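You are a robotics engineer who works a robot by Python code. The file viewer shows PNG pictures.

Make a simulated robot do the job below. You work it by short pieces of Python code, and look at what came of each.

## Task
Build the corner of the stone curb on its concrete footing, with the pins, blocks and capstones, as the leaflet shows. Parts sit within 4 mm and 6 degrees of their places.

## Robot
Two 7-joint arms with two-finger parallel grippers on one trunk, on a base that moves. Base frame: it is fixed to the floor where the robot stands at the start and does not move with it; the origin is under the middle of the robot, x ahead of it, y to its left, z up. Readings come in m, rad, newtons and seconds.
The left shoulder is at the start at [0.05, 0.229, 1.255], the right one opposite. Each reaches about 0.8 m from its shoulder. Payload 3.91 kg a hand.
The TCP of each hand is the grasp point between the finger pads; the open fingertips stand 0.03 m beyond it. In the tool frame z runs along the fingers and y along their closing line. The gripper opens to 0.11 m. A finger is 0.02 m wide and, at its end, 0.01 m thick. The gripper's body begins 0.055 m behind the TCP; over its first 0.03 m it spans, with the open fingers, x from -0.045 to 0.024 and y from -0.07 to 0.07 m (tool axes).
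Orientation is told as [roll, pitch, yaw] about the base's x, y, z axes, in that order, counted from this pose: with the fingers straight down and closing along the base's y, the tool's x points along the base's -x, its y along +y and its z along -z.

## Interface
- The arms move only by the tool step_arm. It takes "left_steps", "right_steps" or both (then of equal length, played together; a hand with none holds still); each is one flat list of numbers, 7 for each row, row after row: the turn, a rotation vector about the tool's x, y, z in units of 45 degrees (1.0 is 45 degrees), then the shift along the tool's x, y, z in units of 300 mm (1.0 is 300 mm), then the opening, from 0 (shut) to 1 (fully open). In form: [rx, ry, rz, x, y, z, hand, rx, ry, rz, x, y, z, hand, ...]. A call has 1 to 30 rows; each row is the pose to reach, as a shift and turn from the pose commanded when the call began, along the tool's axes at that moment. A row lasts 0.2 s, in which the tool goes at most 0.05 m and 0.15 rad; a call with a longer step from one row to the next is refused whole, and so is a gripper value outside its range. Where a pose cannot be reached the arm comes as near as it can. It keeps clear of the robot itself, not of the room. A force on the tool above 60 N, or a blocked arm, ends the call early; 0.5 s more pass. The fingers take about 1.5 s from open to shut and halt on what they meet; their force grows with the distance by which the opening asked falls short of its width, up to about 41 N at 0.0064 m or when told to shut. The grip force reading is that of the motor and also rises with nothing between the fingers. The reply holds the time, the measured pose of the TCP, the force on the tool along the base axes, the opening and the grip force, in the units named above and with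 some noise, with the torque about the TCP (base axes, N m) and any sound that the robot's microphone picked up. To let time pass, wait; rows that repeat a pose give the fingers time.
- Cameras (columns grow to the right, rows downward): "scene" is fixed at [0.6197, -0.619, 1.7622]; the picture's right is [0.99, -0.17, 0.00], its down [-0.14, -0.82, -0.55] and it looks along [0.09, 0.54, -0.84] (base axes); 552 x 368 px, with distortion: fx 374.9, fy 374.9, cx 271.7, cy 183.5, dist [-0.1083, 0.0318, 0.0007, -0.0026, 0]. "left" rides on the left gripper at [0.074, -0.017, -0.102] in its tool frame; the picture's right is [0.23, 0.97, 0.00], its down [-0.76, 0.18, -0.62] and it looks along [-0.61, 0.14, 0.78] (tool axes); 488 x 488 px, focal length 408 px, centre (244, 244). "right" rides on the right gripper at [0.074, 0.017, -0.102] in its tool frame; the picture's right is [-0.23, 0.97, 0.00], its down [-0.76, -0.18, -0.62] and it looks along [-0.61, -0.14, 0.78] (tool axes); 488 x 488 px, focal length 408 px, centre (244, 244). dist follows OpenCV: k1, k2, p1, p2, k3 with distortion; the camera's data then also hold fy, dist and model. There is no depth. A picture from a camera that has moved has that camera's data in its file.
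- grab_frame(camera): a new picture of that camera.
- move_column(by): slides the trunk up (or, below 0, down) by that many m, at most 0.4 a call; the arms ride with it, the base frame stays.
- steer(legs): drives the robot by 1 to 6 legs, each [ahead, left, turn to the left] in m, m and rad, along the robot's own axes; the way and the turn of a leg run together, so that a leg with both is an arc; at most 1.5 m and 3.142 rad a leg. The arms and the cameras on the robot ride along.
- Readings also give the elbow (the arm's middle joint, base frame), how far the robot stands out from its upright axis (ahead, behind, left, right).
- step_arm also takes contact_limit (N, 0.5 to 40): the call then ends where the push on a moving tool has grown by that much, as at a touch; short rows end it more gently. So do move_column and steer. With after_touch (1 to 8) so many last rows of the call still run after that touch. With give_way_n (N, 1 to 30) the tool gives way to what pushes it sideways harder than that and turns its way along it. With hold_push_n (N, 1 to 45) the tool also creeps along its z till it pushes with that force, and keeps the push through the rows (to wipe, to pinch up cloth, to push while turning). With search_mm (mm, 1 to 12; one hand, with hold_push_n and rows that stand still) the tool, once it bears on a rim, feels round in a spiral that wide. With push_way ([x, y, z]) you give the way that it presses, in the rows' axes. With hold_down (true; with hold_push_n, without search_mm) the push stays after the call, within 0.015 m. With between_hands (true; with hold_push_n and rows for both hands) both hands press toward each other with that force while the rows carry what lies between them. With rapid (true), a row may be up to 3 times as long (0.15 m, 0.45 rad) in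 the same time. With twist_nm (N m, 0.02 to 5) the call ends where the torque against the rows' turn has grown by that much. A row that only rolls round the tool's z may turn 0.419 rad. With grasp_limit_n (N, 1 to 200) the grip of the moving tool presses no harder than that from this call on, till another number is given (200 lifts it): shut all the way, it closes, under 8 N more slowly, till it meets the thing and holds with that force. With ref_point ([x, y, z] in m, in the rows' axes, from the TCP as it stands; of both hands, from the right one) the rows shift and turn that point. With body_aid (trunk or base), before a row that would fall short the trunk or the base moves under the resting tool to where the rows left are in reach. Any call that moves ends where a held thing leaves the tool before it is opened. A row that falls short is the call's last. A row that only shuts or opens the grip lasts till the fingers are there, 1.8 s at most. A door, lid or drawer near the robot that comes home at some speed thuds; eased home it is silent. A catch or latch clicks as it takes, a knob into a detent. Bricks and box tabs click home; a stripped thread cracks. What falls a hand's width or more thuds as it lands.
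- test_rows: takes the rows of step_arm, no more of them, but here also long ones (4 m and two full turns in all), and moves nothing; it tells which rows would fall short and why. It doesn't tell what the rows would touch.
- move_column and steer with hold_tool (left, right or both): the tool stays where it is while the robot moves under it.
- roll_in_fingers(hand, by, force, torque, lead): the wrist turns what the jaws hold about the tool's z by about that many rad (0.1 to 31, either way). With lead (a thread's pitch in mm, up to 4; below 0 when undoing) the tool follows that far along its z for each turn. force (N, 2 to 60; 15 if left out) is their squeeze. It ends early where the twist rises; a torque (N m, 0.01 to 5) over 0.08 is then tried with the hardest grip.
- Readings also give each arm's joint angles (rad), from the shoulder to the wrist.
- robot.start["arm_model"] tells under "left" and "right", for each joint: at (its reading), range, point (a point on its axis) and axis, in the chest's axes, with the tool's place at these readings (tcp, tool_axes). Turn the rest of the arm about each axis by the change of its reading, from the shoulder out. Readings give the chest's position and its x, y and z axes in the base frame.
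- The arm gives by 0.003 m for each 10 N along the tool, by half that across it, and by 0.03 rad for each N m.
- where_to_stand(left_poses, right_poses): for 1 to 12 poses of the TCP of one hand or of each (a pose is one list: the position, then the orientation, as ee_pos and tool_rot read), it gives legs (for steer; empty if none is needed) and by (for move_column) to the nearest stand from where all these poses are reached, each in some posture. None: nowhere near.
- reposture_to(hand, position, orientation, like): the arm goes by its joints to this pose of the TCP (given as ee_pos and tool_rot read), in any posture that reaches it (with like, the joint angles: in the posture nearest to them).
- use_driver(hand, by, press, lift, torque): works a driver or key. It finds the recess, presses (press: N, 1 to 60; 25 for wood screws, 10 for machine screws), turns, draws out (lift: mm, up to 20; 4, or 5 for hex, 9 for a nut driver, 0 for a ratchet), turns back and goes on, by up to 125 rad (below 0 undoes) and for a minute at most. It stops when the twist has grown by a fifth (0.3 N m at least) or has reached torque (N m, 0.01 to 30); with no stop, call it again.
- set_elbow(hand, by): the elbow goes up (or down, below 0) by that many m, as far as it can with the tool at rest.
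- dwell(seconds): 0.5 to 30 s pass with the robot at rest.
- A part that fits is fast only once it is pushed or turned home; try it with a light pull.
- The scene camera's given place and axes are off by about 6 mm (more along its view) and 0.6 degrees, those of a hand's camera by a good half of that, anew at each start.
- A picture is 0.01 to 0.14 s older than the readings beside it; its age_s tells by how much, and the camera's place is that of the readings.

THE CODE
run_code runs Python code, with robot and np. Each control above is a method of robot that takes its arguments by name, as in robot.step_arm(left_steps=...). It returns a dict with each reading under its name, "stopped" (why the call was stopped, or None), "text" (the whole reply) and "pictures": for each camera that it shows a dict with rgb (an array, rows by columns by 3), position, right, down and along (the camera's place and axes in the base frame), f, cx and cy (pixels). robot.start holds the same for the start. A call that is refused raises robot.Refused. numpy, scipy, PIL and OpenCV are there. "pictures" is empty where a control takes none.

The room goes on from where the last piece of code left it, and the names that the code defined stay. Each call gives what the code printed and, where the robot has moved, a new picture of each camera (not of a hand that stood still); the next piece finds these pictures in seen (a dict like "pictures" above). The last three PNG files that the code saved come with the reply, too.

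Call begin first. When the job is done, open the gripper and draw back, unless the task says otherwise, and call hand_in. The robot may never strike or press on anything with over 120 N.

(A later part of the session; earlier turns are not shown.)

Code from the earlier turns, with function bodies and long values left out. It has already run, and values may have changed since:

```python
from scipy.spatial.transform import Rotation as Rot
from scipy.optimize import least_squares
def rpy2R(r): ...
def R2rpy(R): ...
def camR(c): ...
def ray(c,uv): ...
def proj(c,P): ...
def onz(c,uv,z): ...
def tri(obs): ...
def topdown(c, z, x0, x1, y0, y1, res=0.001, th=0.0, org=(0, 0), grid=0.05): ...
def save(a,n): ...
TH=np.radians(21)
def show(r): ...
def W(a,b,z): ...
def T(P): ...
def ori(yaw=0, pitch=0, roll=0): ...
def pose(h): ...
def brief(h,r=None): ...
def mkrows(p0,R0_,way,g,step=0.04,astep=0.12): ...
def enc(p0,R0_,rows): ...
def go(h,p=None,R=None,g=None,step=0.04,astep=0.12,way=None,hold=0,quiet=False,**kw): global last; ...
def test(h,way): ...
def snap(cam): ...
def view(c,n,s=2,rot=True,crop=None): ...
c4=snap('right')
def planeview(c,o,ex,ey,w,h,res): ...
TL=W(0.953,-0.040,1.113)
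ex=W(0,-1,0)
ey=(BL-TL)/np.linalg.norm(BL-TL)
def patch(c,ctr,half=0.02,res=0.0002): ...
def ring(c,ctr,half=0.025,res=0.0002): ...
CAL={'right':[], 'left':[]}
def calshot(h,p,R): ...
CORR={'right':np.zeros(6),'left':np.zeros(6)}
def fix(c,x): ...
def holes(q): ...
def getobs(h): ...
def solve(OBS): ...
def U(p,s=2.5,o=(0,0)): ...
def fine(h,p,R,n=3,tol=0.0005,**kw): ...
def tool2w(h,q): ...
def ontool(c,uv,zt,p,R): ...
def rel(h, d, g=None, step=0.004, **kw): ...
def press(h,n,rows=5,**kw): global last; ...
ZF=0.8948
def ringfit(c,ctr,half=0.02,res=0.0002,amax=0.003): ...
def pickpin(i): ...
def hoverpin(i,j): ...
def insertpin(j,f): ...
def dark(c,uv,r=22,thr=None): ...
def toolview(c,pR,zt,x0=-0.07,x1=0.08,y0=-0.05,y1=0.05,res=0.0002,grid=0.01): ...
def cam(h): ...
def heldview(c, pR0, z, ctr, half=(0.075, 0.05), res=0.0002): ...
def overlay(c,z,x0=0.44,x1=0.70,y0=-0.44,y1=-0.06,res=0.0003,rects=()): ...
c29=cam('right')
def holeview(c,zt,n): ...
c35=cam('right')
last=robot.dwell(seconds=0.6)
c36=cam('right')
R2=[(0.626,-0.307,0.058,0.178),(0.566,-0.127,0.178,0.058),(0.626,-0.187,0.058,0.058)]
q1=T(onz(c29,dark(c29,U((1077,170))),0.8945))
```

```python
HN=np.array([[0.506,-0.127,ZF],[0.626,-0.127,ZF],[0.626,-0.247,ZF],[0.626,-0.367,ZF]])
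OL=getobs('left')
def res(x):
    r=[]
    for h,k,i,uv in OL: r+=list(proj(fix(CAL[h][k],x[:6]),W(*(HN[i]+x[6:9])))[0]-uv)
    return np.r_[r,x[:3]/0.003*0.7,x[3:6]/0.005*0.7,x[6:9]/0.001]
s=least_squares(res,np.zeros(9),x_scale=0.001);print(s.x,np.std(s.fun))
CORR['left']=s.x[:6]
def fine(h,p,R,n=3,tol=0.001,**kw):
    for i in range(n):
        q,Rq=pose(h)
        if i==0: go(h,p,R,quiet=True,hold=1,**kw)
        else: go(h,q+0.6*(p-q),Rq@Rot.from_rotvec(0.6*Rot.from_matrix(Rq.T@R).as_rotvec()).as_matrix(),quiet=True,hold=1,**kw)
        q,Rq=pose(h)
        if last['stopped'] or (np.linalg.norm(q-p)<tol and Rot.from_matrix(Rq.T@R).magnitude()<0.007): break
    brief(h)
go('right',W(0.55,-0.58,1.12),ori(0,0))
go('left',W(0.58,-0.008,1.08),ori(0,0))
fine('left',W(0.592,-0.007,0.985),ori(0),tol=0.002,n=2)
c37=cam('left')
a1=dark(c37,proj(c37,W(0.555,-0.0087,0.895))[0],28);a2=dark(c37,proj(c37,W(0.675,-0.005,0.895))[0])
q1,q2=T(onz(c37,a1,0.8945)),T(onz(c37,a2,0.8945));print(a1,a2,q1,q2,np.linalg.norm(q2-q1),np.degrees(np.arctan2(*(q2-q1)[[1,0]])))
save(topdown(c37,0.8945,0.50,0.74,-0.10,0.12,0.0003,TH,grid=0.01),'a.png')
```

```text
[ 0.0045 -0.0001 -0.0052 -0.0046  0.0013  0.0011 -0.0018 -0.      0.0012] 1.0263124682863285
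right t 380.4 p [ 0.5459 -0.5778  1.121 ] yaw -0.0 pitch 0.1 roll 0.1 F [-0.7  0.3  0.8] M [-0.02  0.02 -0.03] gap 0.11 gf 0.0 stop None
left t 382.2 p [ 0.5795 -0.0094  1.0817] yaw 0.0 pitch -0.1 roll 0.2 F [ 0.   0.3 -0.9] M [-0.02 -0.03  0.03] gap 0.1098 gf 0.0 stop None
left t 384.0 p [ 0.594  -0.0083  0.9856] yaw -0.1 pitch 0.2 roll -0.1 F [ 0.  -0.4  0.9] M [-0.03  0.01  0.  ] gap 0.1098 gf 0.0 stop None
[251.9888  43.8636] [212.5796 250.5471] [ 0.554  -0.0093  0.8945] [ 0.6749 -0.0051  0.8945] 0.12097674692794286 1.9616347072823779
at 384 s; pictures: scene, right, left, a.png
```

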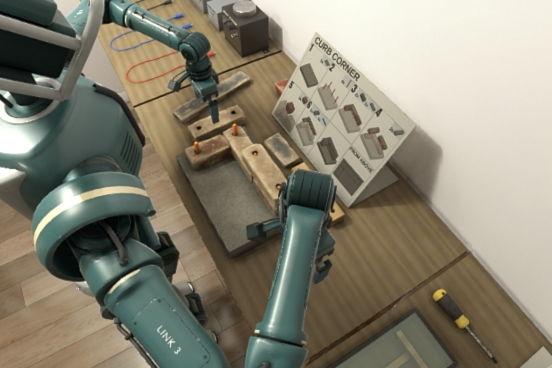

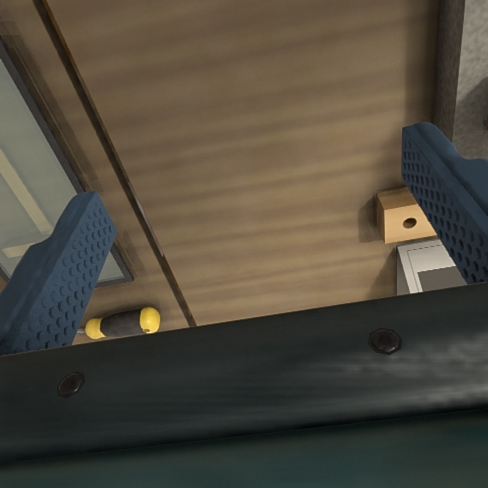

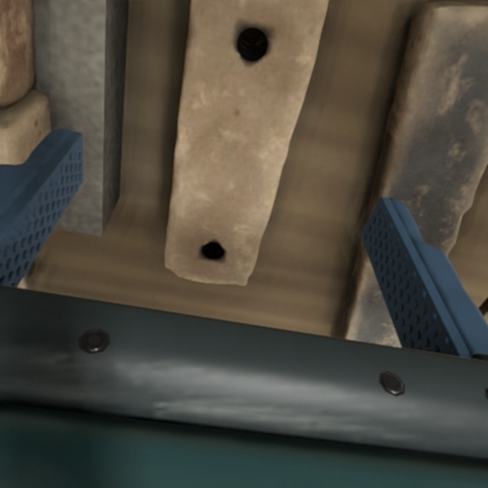

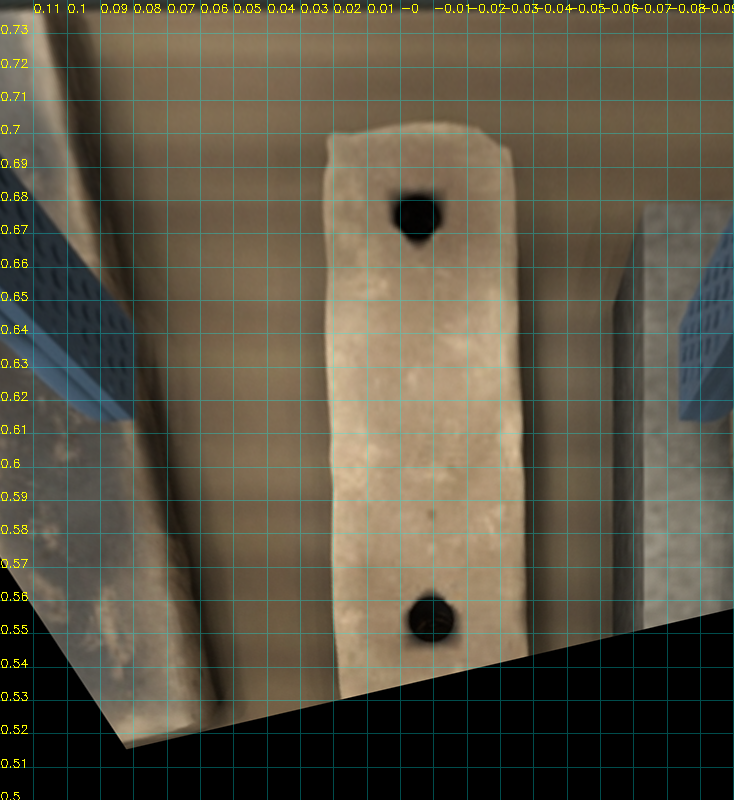

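```python
ctr=np.array([0.6135,-0.0072]);yw=2.0
go('left',g=0.73)
fine('left',W(*ctr,0.94),ori(yw),tol=0.0015,n=3,step=0.02)
go('left',W(*ctr,0.893),ori(yw),step=0.012,contact_limit=4);assert not last['stopped']
ca=cam('left')
go('left',g=0.0,hold=2,grasp_limit_n=200);assert 0.055<last['left_finger_gap']<0.062
rel('left',(0,0,0.03),step=0.008)
cb=cam('left')
save(np.hstack([toolview(c,c['pR'],0.893-0.895) for c in(ca,cb)]),'a.png');print(T(ca['pR'][0]))
go('left',way=[(W(*ctr,1.055),ori(yw)),(W(0.645,-0.07,1.055),ori(0))],step=0.025,astep=0.08)
fine('left',W(0.645,-0.07,1.045),ori(0),tol=0.0015,n=2)
c38=cam('left');view(c38,'b.png',2.5,False,crop=(0,0,488,340))
fine('left',W(0.525,-0.07,1.045),ori(0),tol=0.0015,n=2)
c39=cam('left');view(c39,'c.png',2.5,False,crop=(0,0,488,340))
print(proj(c38,W(0.626,-0.127,0.981))*2.5,proj(c39,W(0.506,-0.127,0.981))*2.5)
```

```text
left t 384.8 p [ 0.5941 -0.0083  0.9856] yaw -0.1 pitch 0.2 roll -0.1 F [ 0.1  0.5 -0.8] M [ 0.06 -0.   -0.03] gap 0.0801 gf 0.0 stop None
left t 386.8 p [ 0.6134 -0.0077  0.9396] yaw 1.8 pitch -0.1 roll -0.1 F [0.3 1.1 0.3] M [0.02 0.02 0.01] gap 0.0801 gf 0.1 stop None
left t 389.1 p [ 0.6129 -0.0075  0.8927] yaw 2.3 pitch 0.1 roll -0.1 F [ 0.3 -0.4  0. ] M [-0.03  0.01 -0.01] gap 0.0801 gf 0.1 stop None
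left t 390.2 p [ 0.6127 -0.0069  0.8926] yaw 2.3 pitch 0.1 roll -0.1 F [ 1.1 -2.  -0.1] M [ 0.18  0.07 -0.03] gap 0.0583 gf 40.9 stop None
left t 391.4 p [ 0.6127 -0.0055  0.9212] yaw 2.3 pitch -0.0 roll -0.1 F [-0.7 -0.8 -9.9] M [0.04 0.03 0.02] gap 0.0583 gf 41.1 stop None
[ 0.6128 -0.0076  0.8933]
left t 393.6 p [ 0.6433 -0.0732  1.0597] yaw -0.3 pitch -0.1 roll 0.0 F [ -0.7   0.9 -10.6] M [-0.03 -0.01 -0.02] gap 0.0583 gf 41.0 stop None
left t 395.0 p [ 0.645  -0.0715  1.0431] yaw 0.3 pitch 0.1 roll 0.3 F [ -0.3  -0.2 -10.2] M [ 0.02  0.   -0.02] gap 0.0583 gf 41.3 stop None
left t 397.3 p [ 0.5254 -0.0699  1.0456] yaw -0.1 pitch -0.1 roll -0.1 F [-0.5 -0.  -9.9] M [0.02 0.02 0.01] gap 0.0583 gf 41.0 stop None
[[267.3999 184.1394]] [[259.9895 187.3712]]
at 397 s; pictures: scene, left, a.png, b.png, c.png
```

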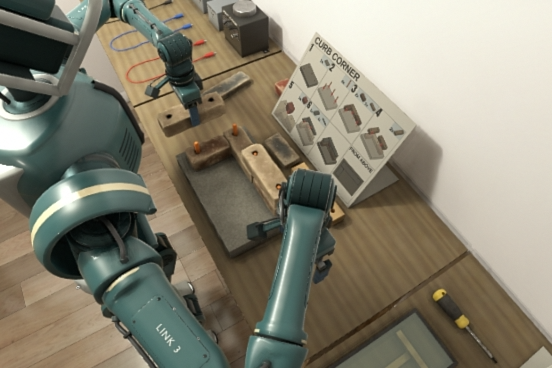

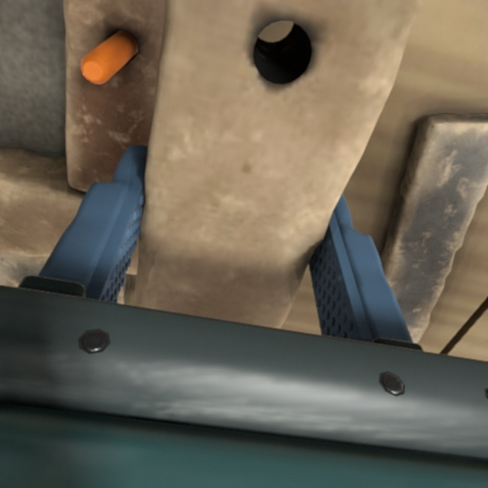

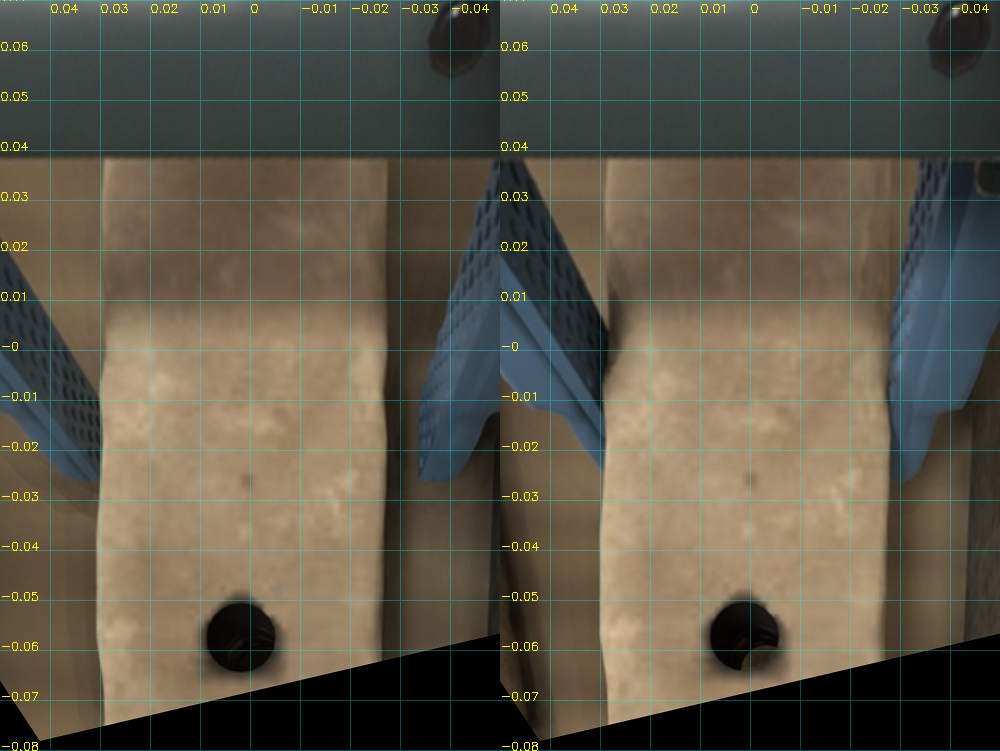

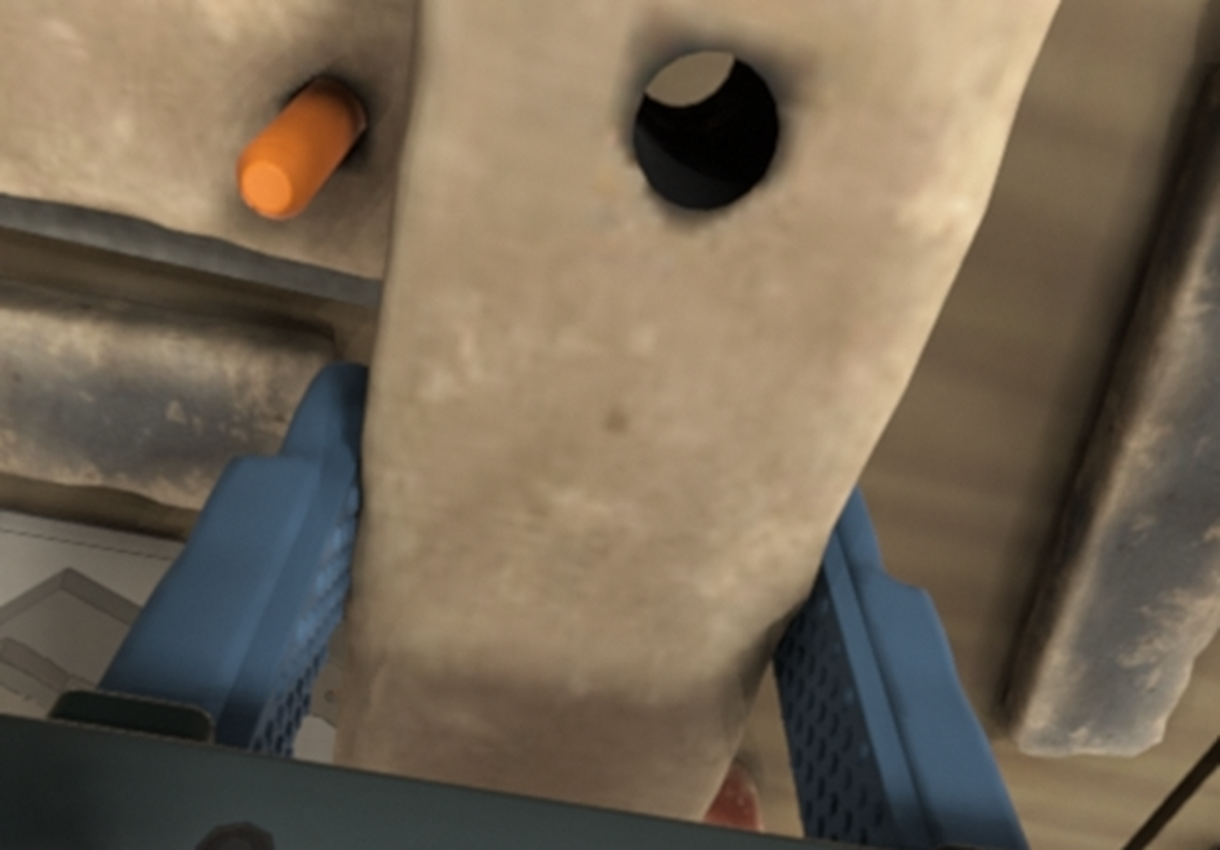

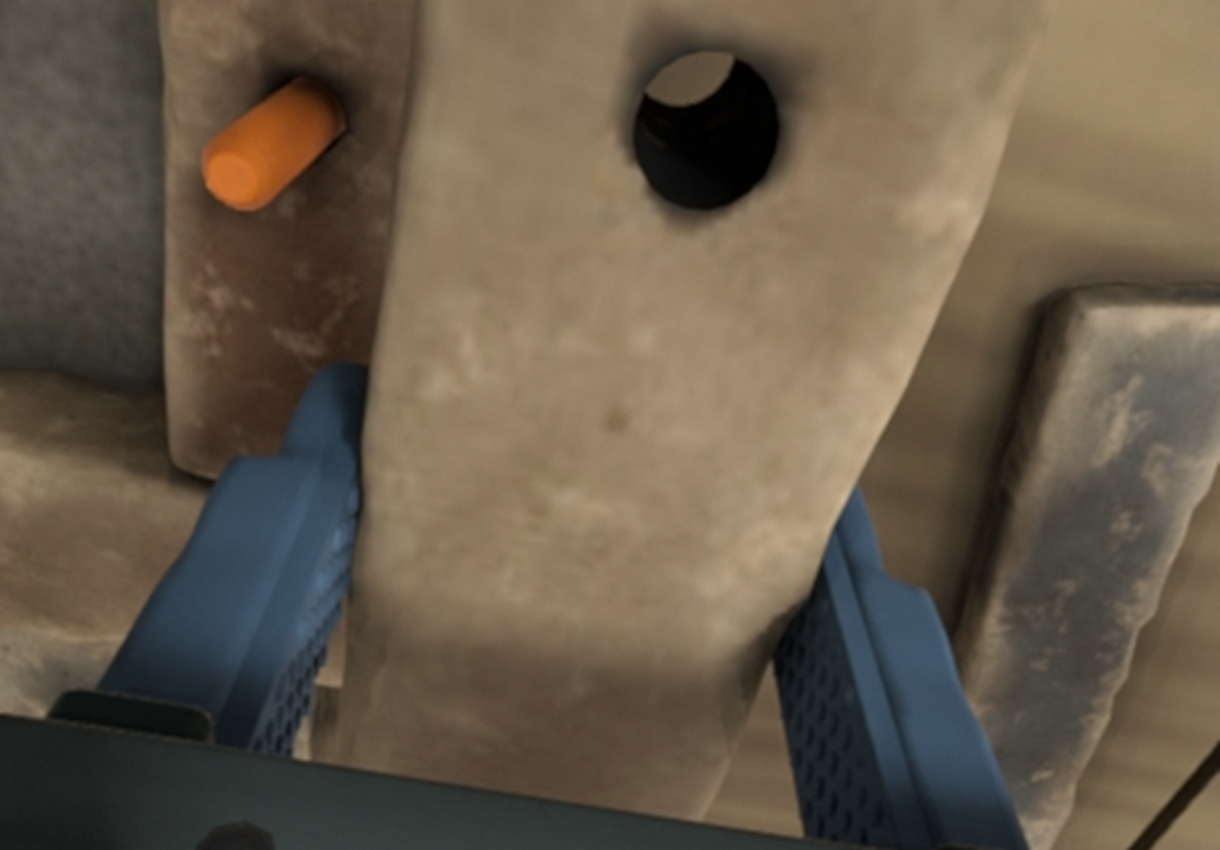

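```python
p1,p0=T(onz(c38,U((266,188)),0.981)),T(onz(c39,U((231,178)),0.981));print(p0,p1)
hn=ontool(c39,U((706,130)),-0.002,*c39['pR']);print(hn)
yw=np.degrees(np.arctan2(p1[1]-p0[1],p1[0]-p0[0]))+0.3;Rg=ori(yw);mid=(p0+p1)/2
tg=T(W(mid[0],mid[1],0)-Rg@np.array([hn[0]-0.06,hn[1]-0.0003,0]))[:2];print(tg,yw)
fine('left',W(*tg,1.045),Rg,tol=0.001)
fine('left',W(*tg,1.031),Rg,tol=0.001,step=0.005)
c40=cam('left');holeview(c40,pose('left')[0][2]-0.981,'a.png')
```

```text
[ 0.5055 -0.1316  0.981 ] [ 0.6266 -0.1273  0.981 ]
[ 0.0576  0.0011 -0.002 ]
[ 0.5636 -0.1304] 2.3517130636255463
left t 399.4 p [ 0.5642 -0.1319  1.045 ] yaw 2.1 pitch 0.1 roll 0.0 F [  0.3   0.3 -10.2] M [ 0.01  0.03 -0.02] gap 0.0583 gf 40.8 stop None
left t 401.3 p [ 0.5635 -0.1301  1.0312] yaw 2.7 pitch -0.1 roll 0.2 F [  0.1   0.1 -10.3] M [ 0.02  0.06 -0.01] gap 0.0583 gf 41.3 stop None
at 401 s; pictures: scene, left, a.png
```

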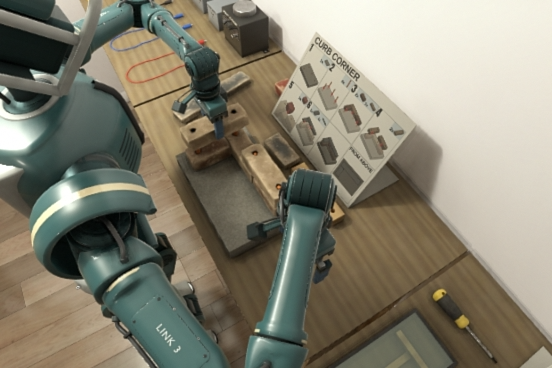

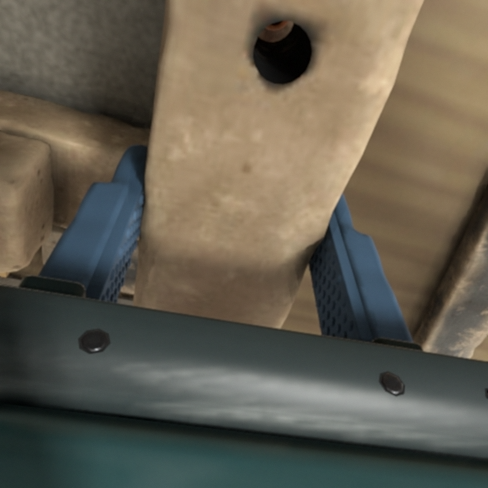

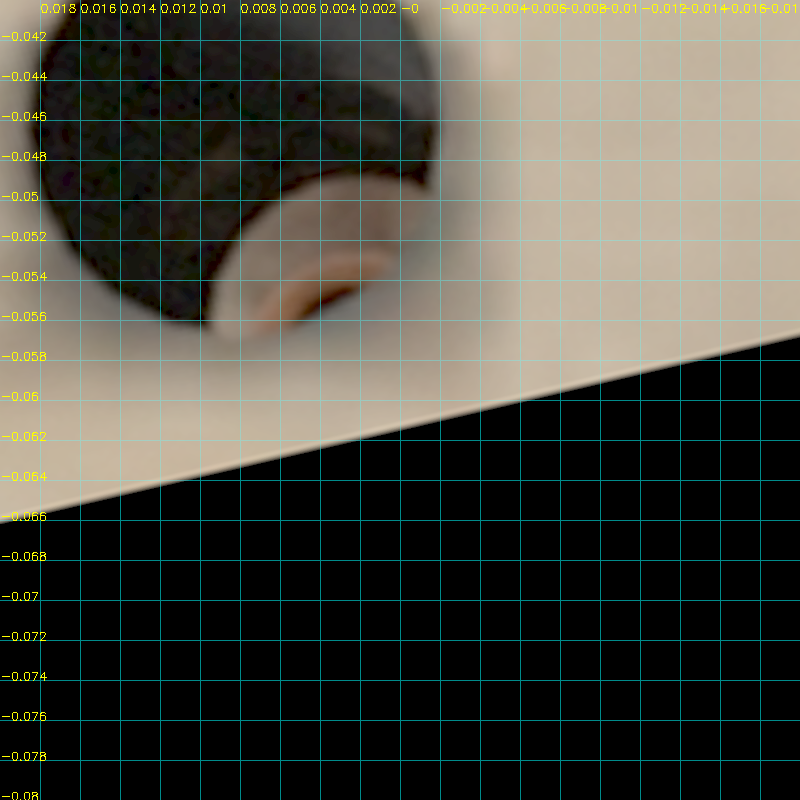

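```python
rel('left',(0,0,-0.024),step=0.003,contact_limit=5);assert not last['stopped']
go('left',W(0.5636,-0.128,1.0),ori(0.3),step=0.002,astep=0.01,contact_limit=10)
last=robot.dwell(seconds=0.6);brief('left')
```

```text
left t 403.6 p [ 0.5648 -0.1312  1.0065] yaw 2.7 pitch -0.1 roll 0.3 F [  0.1   1.7 -10.1] M [ 0.07  0.07 -0.09] gap 0.0583 gf 40.7 stop None
left t 405.2 p [ 0.5635 -0.1276  0.9985] yaw 0.4 pitch -0.2 roll -0.1 F [-1.1  0.1 -9.3] M [-0.03  0.01  0.  ] gap 0.0583 gf 41.2 stop None
left t 405.8 p [ 0.5639 -0.1274  0.999 ] yaw 0.4 pitch -0.1 roll -0.2 F [-0.   0.5 -9.3] M [ 0.02  0.02 -0.01] gap 0.0583 gf 41.3 stop None
at 406 s; pictures: scene, left
```

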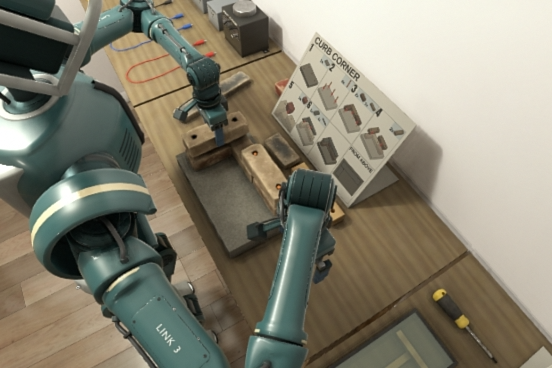

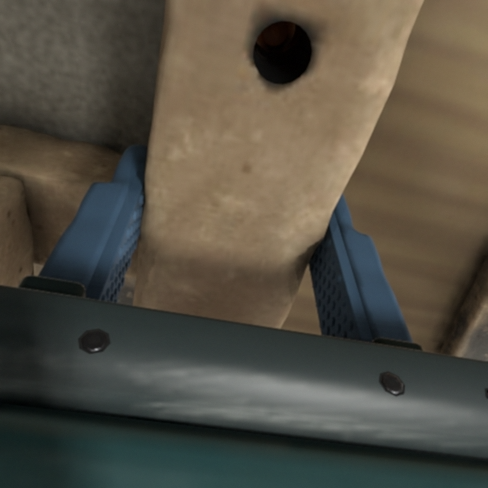

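```python
rel('left',(0,0,-0.026),step=0.004,contact_limit=8)
assert last['stopped'] and abs(pose('left')[0][2]-0.9825)<0.003
rel('left',(0,0,-0.002))
go('left',g=0.75,hold=1)
rel('left',(0,0,0.11),step=0.02)
go('left',W(0.55,-0.16,1.15),ori(0,-5),g=1.0)
c41=cam('left');save(overlay(c41,0.984,rects=R2),'a.png')
go('left',way=[(W(0.66,0.0,1.12),ori(0,5)),(W(0.78,0.02,1.03),ori(0,15))])
c42=cam('left');view(c42,'b.png',2.5,False,crop=(0,0,488,340))
go('left',W(0.83,0.045,1.02),ori(0,15))
c43=cam('left');save(np.hstack([topdown(c,0.8945,0.80,0.96,-0.06,0.10,0.00025,TH,grid=0.01) for c in(c42,c43)]),'c.png')
```

```text
left t 407.7 p [ 0.5645 -0.1269  0.9836] yaw 0.4 pitch -0.1 roll 0.1 F [-0.7  1.1 -7.1] M [ 0.11 -0.2   0.03] gap 0.0583 gf 40.4 stop stopped in row 7 (left hand): the force on the tool changed by as much as was asked; the commanded pose now lies on the row's line, as far along as the tool got
left t 408.1 p [ 0.5643 -0.1266  0.9837] yaw 0.4 pitch -0.1 roll -0.1 F [ 0.6 -1.7 -4. ] M [0.18 0.42 0.03] gap 0.0583 gf 40.5 stop None
left t 409.9 p [ 0.5645 -0.1265  0.9837] yaw 0.5 pitch -0.1 roll -0.1 F [-0.9  0.5  0.1] M [0.01 0.02 0.  ] gap 0.0825 gf 0.0 stop None
left t 411.6 p [ 0.5649 -0.1265  1.0933] yaw 0.5 pitch -0.1 roll -0.1 F [-0.6 -0.2  0.3] M [ 0.02  0.02 -0.03] gap 0.0825 gf 0.1 stop None
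left t 412.6 p [ 0.5476 -0.1596  1.1504] yaw -0.5 pitch -4.9 roll -0.4 F [ 0.2  1.1 -0.2] M [ 0.01  0.01 -0.03] gap 0.11 gf 0.0 stop None
left t 414.9 p [0.7832 0.0237 1.0282] yaw 0.1 pitch 14.8 roll 0.2 F [ 0.3 -0.4  0. ] M [ 0.01 -0.    0.01] gap 0.11 gf 0.0 stop None
left t 415.9 p [0.8253 0.0444 1.0208] yaw 0.1 pitch 15.2 roll 0.2 F [ 0.2  0.2 -0.7] M [-0.01  0.    0.01] gap 0.11 gf 0.1 stop None
at 416 s; pictures: scene, left, a.png, b.png, c.png
```

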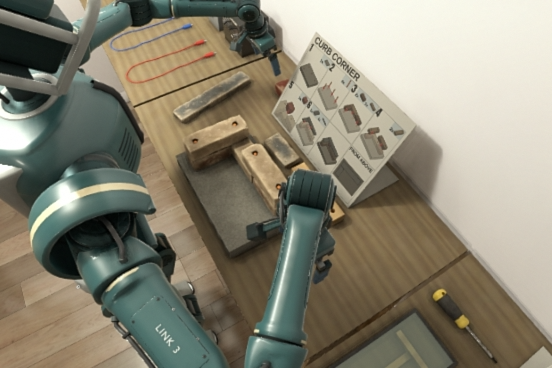

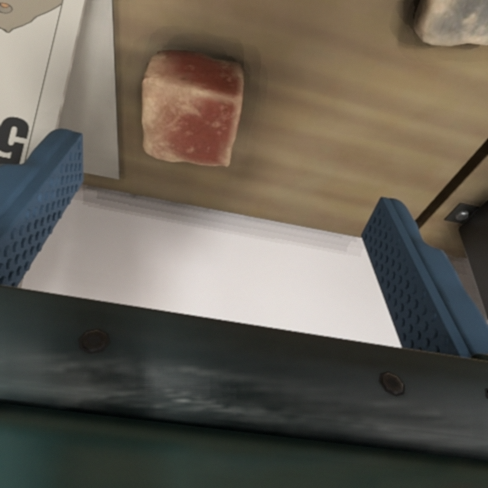

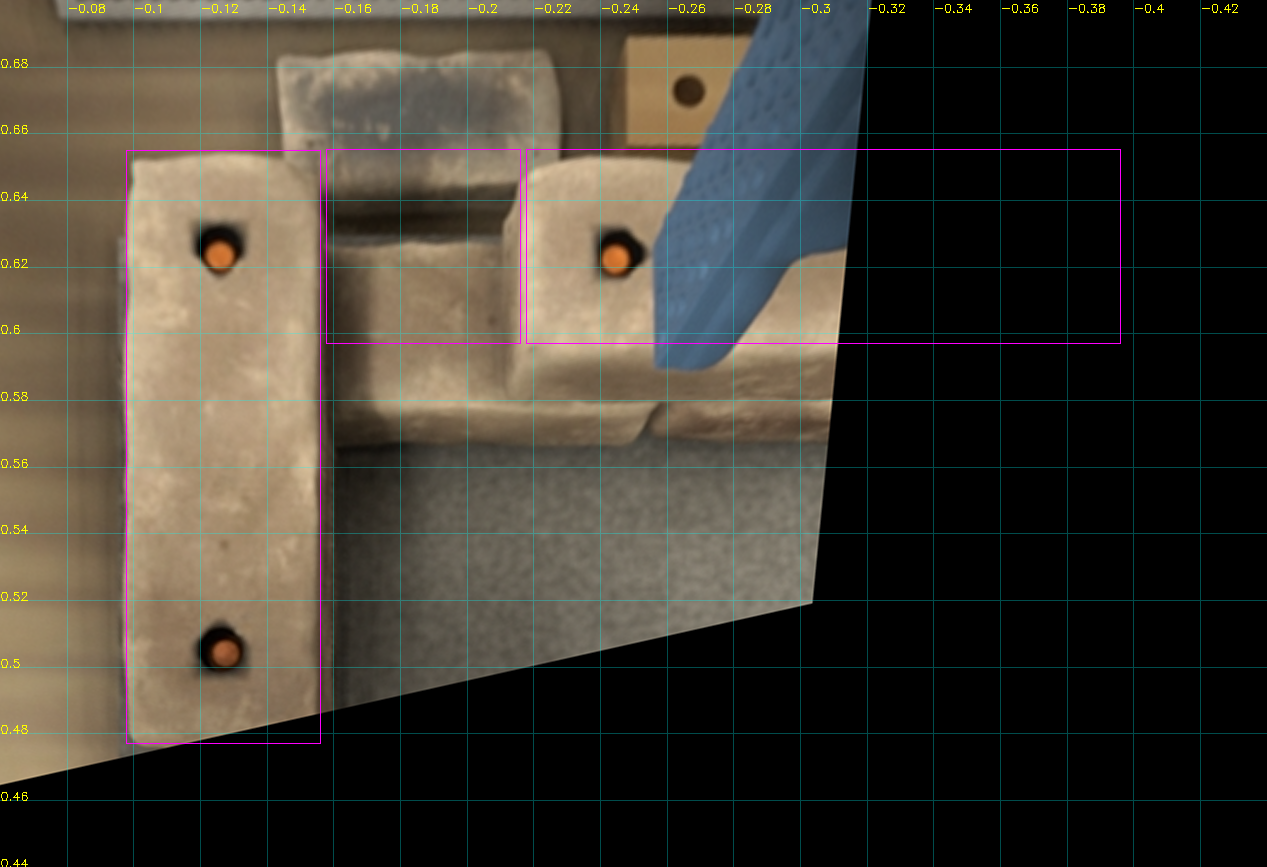

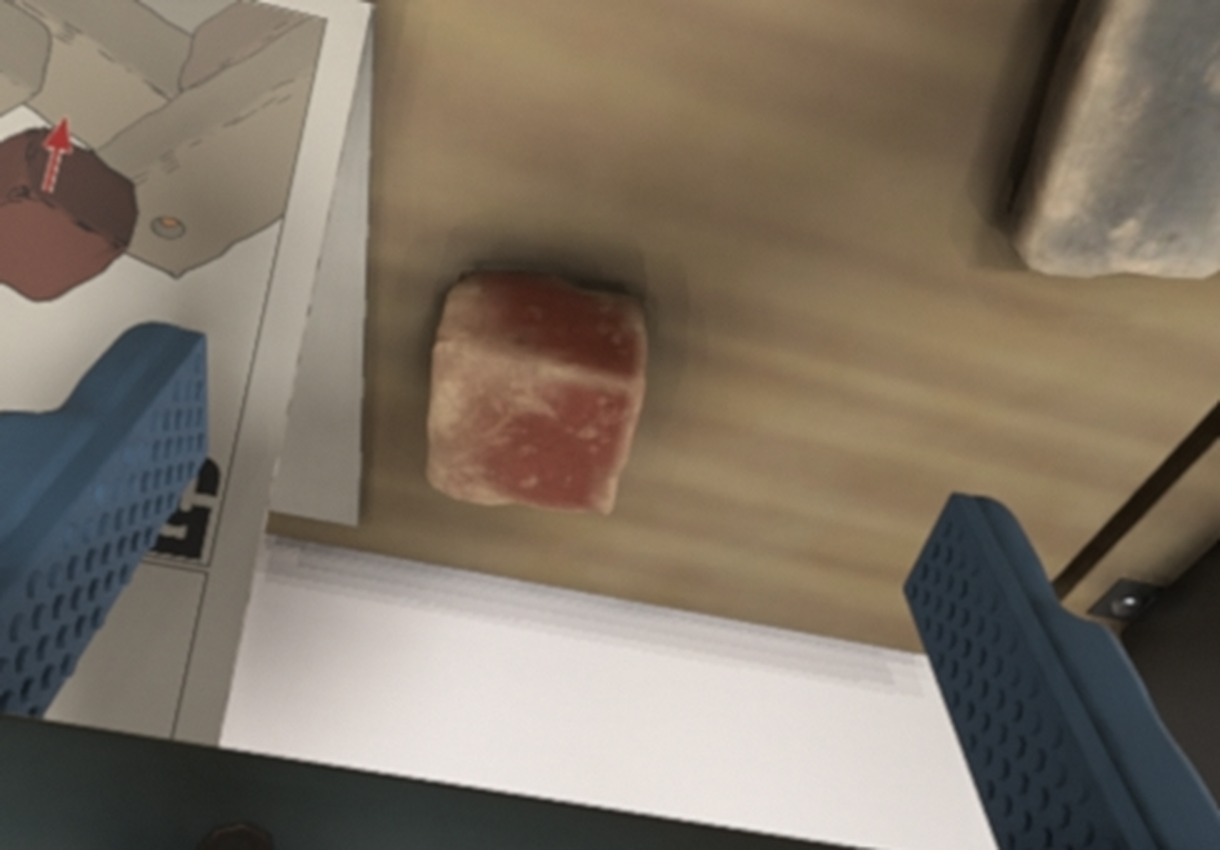

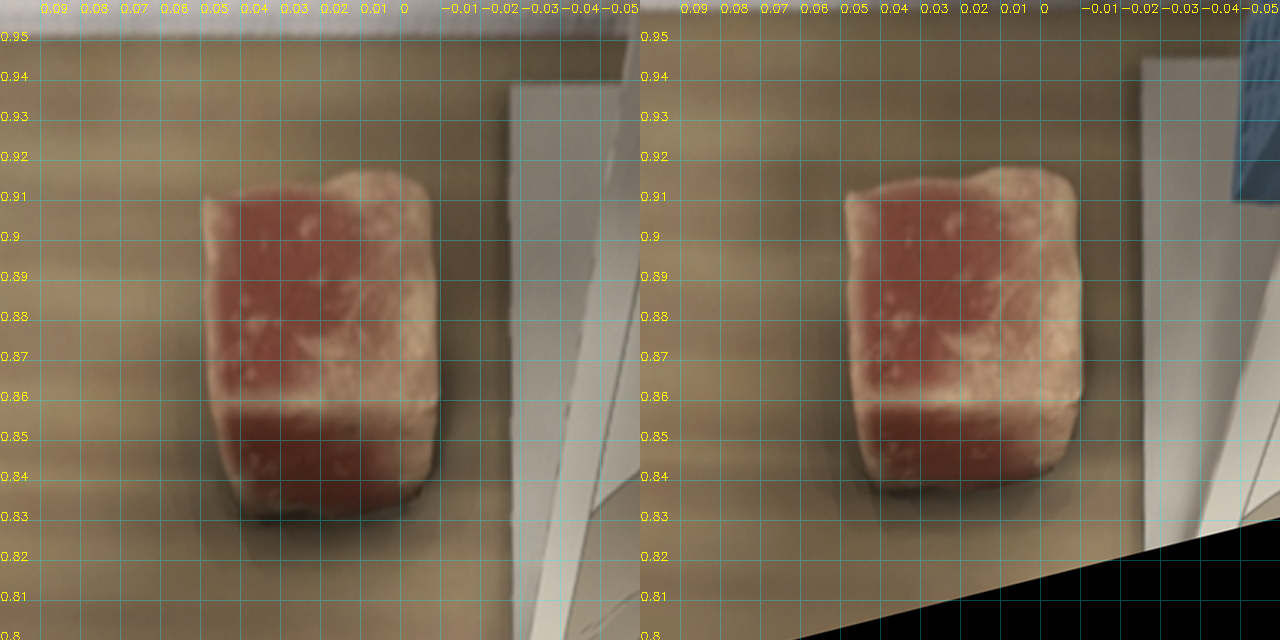

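```python
print(T(onz(c42,U((372,5)),0.853)),T(onz(c42,U((358,522)),0.852)),T(onz(c43,(119,178),0.852)))
def onplane(c,uv,o,n):
    p,d=ray(c,uv);return p+d*((o-p)@n)/(d@n)
nL=np.cross(ex,W(0.953-0.802,0,1.113-0.854));nL/=np.linalg.norm(nL)
print(T(onplane(c42,U((222,745)),W(0.802,0,0.854),nL)),T(onplane(c42,U((290,410)),W(0.802,0,0.854),nL)),T(onplane(c43,(58,128),W(0.802,0,0.854),nL)))
for pt in(22,28,35):
    print(pt,end=' ');test('left',[(W(0.83,0.027,0.96),ori(1,pt)),(W(0.878,0.027,0.892),ori(1,pt)),(W(0.85,0.04,0.95),ori(1,pt)),(W(0.63,0.0,0.95),ori(0,pt)),(W(0.63,0.0,0.89),ori(0,pt))])
```

```text
[ 0.7983 -0.0361  0.853 ] [ 0.9876 -0.0345  0.852 ] [ 0.99   -0.0361  0.852 ]
[ 0.8892 -0.0355  1.0036] [ 0.8508 -0.0359  0.9377] [ 0.8585 -0.0376  0.9509]
22 every row is in reach
28 every row is in reach
35 every row is in reach
at 416 s; pictures: scene
```

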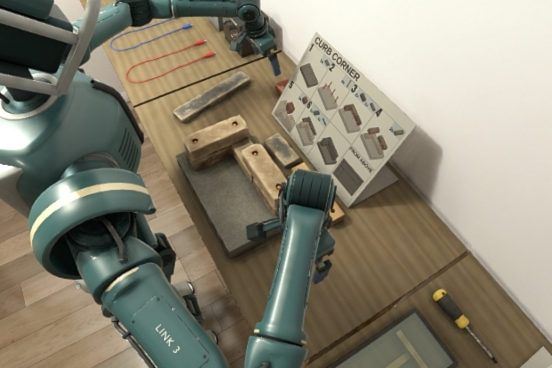

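```python
Rf=ori(0,32)
go('left',W(0.80,0.035,0.97),Rf,g=0.75)
fine('left',W(0.815,0.029,0.935),Rf,tol=0.001,step=0.02)
c44=cam('left');view(c44,'a.png',2.5,False,crop=(0,0,488,340))
save(topdown(c44,0.8945,0.80,0.96,-0.06,0.10,0.00025,TH,grid=0.01),'b.png')
```

```text
left t 416.9 p [0.7973 0.0351 0.9694] yaw 0.1 pitch 32.3 roll 0.0 F [-1.   0.6 -0.3] M [-0.01 -0.02  0.01] gap 0.0831 gf 0.1 stop None
left t 418.7 p [0.8144 0.0292 0.934 ] yaw 0.1 pitch 31.7 roll -0.2 F [ 0.3 -0.2 -0.3] M [-0.03  0.01  0.  ] gap 0.0831 gf 0.1 stop None
at 419 s; pictures: scene, left, a.png, b.png
```

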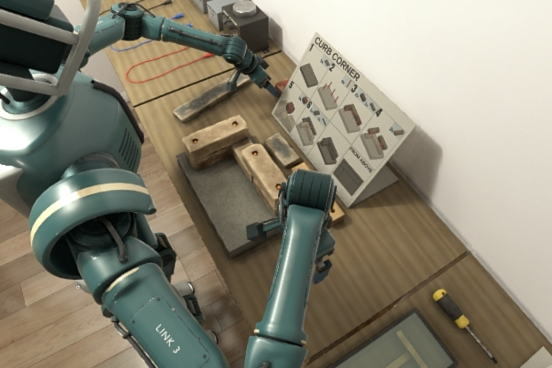

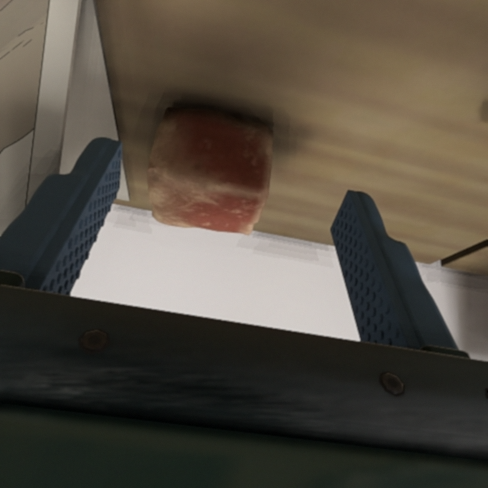

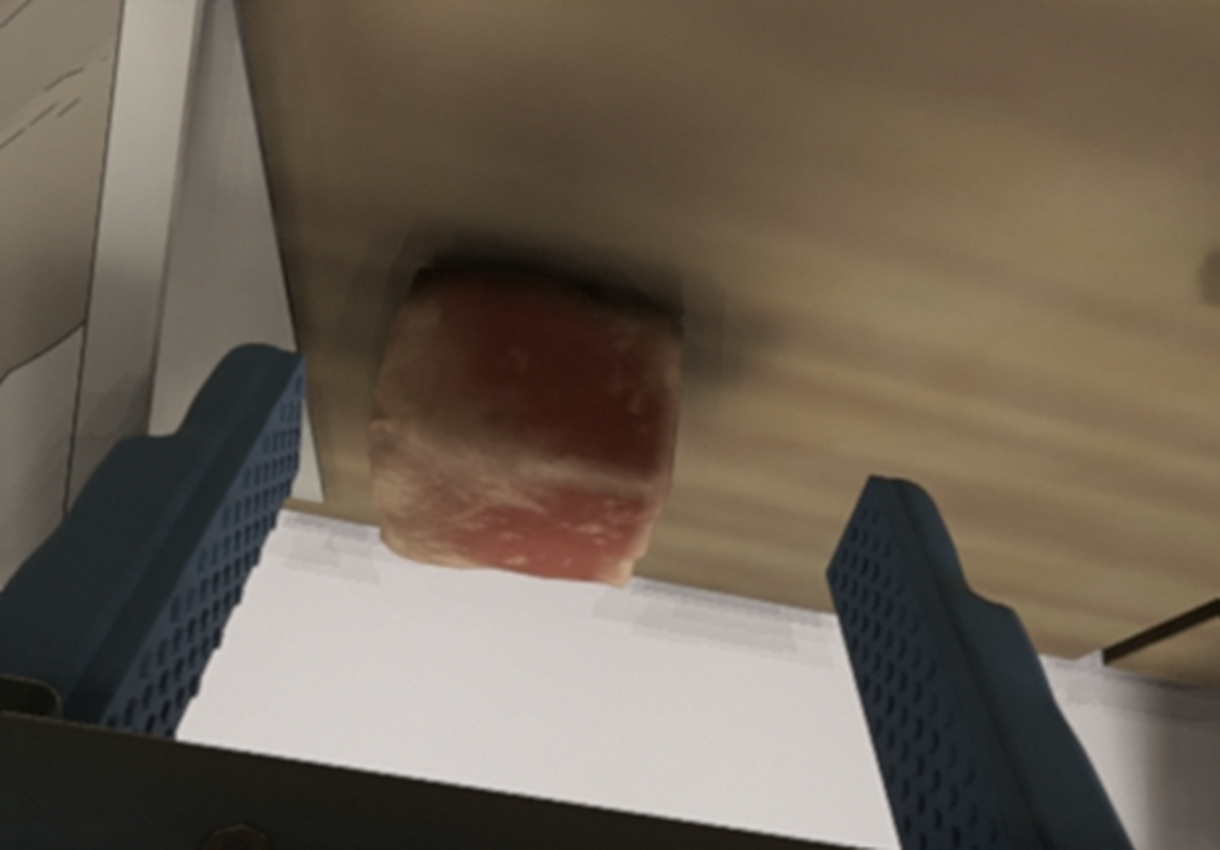

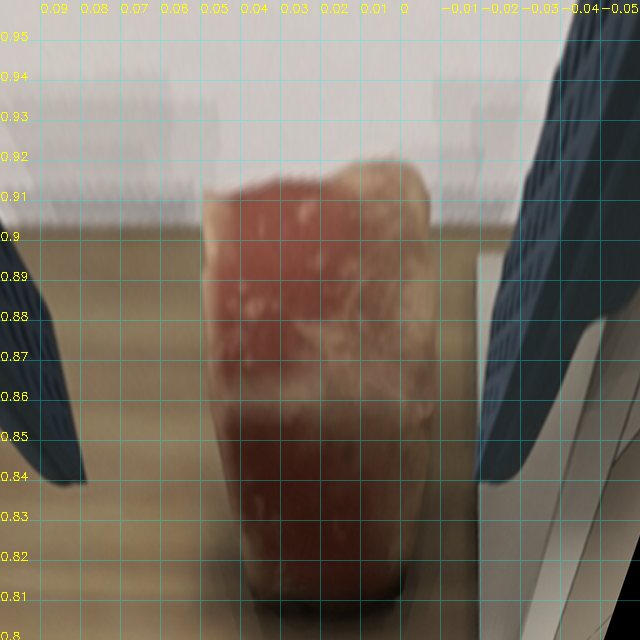

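```python
go('left',W(0.845,0.029,0.905),Rf,step=0.008,contact_limit=3);assert not last['stopped']
go('left',W(0.876,0.029,0.892),Rf,step=0.006,contact_limit=3);assert not last['stopped']
go('left',g=0.62,hold=1)
go('left',g=0.0,hold=2);assert 0.05<last['left_finger_gap']<0.062
rel('left',(-0.012,0.01,0.02),step=0.008)
go('left',way=[(W(0.81,0.04,0.96),Rf),(W(0.72,0.01,0.96),Rf)],step=0.02)
```

```text
left t 420.7 p [0.8471 0.0269 0.906 ] yaw -0.3 pitch 32.0 roll 0.2 F [0.4 0.  0.7] M [ 0.02 -0.02 -0.02] gap 0.0831 gf 0.0 stop None
left t 422.4 p [0.8737 0.0302 0.891 ] yaw -0.1 pitch 32.4 roll 0.1 F [0.6 1.4 0.2] M [ 0.01 -0.    0.  ] gap 0.0831 gf 0.1 stop None
left t 423.2 p [0.8737 0.0297 0.8907] yaw 0.2 pitch 32.4 roll 0.1 F [-0.2 -2.4 -0.1] M [-0.02 -0.02  0.  ] gap 0.0681 gf 0.7 stop None
left t 424.4 p [0.8749 0.0309 0.8918] yaw 0.3 pitch 32.4 roll 0.1 F [-0.5 -0.  -0.8] M [ 0.04  0.02 -0.01] gap 0.0582 gf 40.7 stop None
left t 425.8 p [0.864  0.0401 0.9102] yaw 0.3 pitch 32.3 roll -0.1 F [-1.   0.6 -3.4] M [0.01 0.06 0.  ] gap 0.0582 gf 40.5 stop None
left t 428.0 p [0.7192 0.0088 0.9629] yaw -0.1 pitch 32.2 roll -0.0 F [-0.7 -0.1 -3.7] M [0.   0.04 0.  ] gap 0.0582 gf 41.0 stop None
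at 428 s; pictures: scene, left
```

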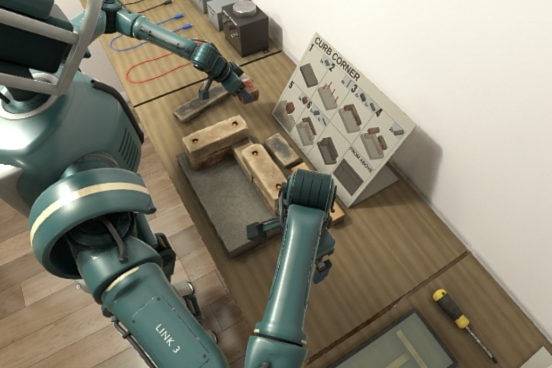

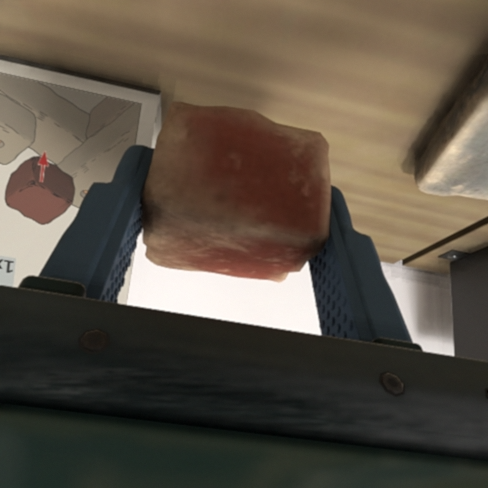

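```python
fine('left',W(0.69,0.008,0.91),Rf,step=0.015,n=2,tol=0.002)
go('left',W(0.69,0.008,0.88),Rf,step=0.004,contact_limit=4);assert last['stopped']
rel('left',(0,0,-0.001),quiet=True)
go('left',g=0.75,hold=1)
go('left',way=[(W(0.68,0.008,0.97),Rf),(W(0.69,0.008,1.02),ori(0,0))],step=0.025,g=0.75)
go('left',W(0.70,0.012,0.99),ori(0,0),g=1.0)
c45=cam('left')
go('left',way=[(W(0.70,0.012,1.06),ori(0,0)),(W(0.70,0.012,1.06),ori(90,0)),(W(0.70,0.012,0.99),ori(90,0))])
c46=cam('left')
save(np.hstack([topdown(c,0.8945,0.64,0.77,-0.05,0.07,0.0002,TH,grid=0.01) for c in(c45,c46)]),'a.png')
a=planeview(c4,TL+ex*0.0+ey*0.16,ex,ey,0.11,0.11,0.0001)
save(np.clip((a/255.)**0.6*255,0,255).astype(np.uint8),'b.png')
```

```text
left t 429.8 p [0.6902 0.0067 0.91  ] yaw -0.1 pitch 31.9 roll -0.1 F [ 0.2 -0.3 -2.8] M [-0.01  0.05  0.03] gap 0.0582 gf 40.7 stop None
left t 431.6 p [0.6884 0.0079 0.8924] yaw -0.2 pitch 31.9 roll 0.0 F [-0.2 -0.2 -1.6] M [-0.    0.02  0.01] gap 0.0582 gf 40.3 stop stopped in row 7 (left hand): the force on the tool changed by as much as was asked; the commanded pose now lies on the row's line, as far along as the tool got
left t 433.1 p [0.688  0.0079 0.8916] yaw 0.1 pitch 32.0 roll -0.1 F [ 0.2 -0.1  0.9] M [ 0.02  0.02 -0.05] gap 0.0822 gf 0.0 stop None
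left t 435.3 p [0.6904 0.0077 1.0217] yaw -0.1 pitch 0.1 roll -0.1 F [-0.   0.8  0.3] M [ 0.02  0.02 -0.01] gap 0.0822 gf 0.0 stop None
left t 436.1 p [0.6992 0.0118 0.988 ] yaw 0.4 pitch -0.2 roll -0.1 F [-0.5 -0.2  0.7] M [-0.03  0.02  0.01] gap 0.1099 gf 0.1 stop None
left t 440.2 p [0.7006 0.0132 0.992 ] yaw 89.7 pitch 0.1 roll 0.2 F [-0.5 -0.1 -0.4] M [-0.02 -0.02  0.01] gap 0.1099 gf 0.0 stop None
at 440 s; pictures: scene, left, a.png, b.png
```

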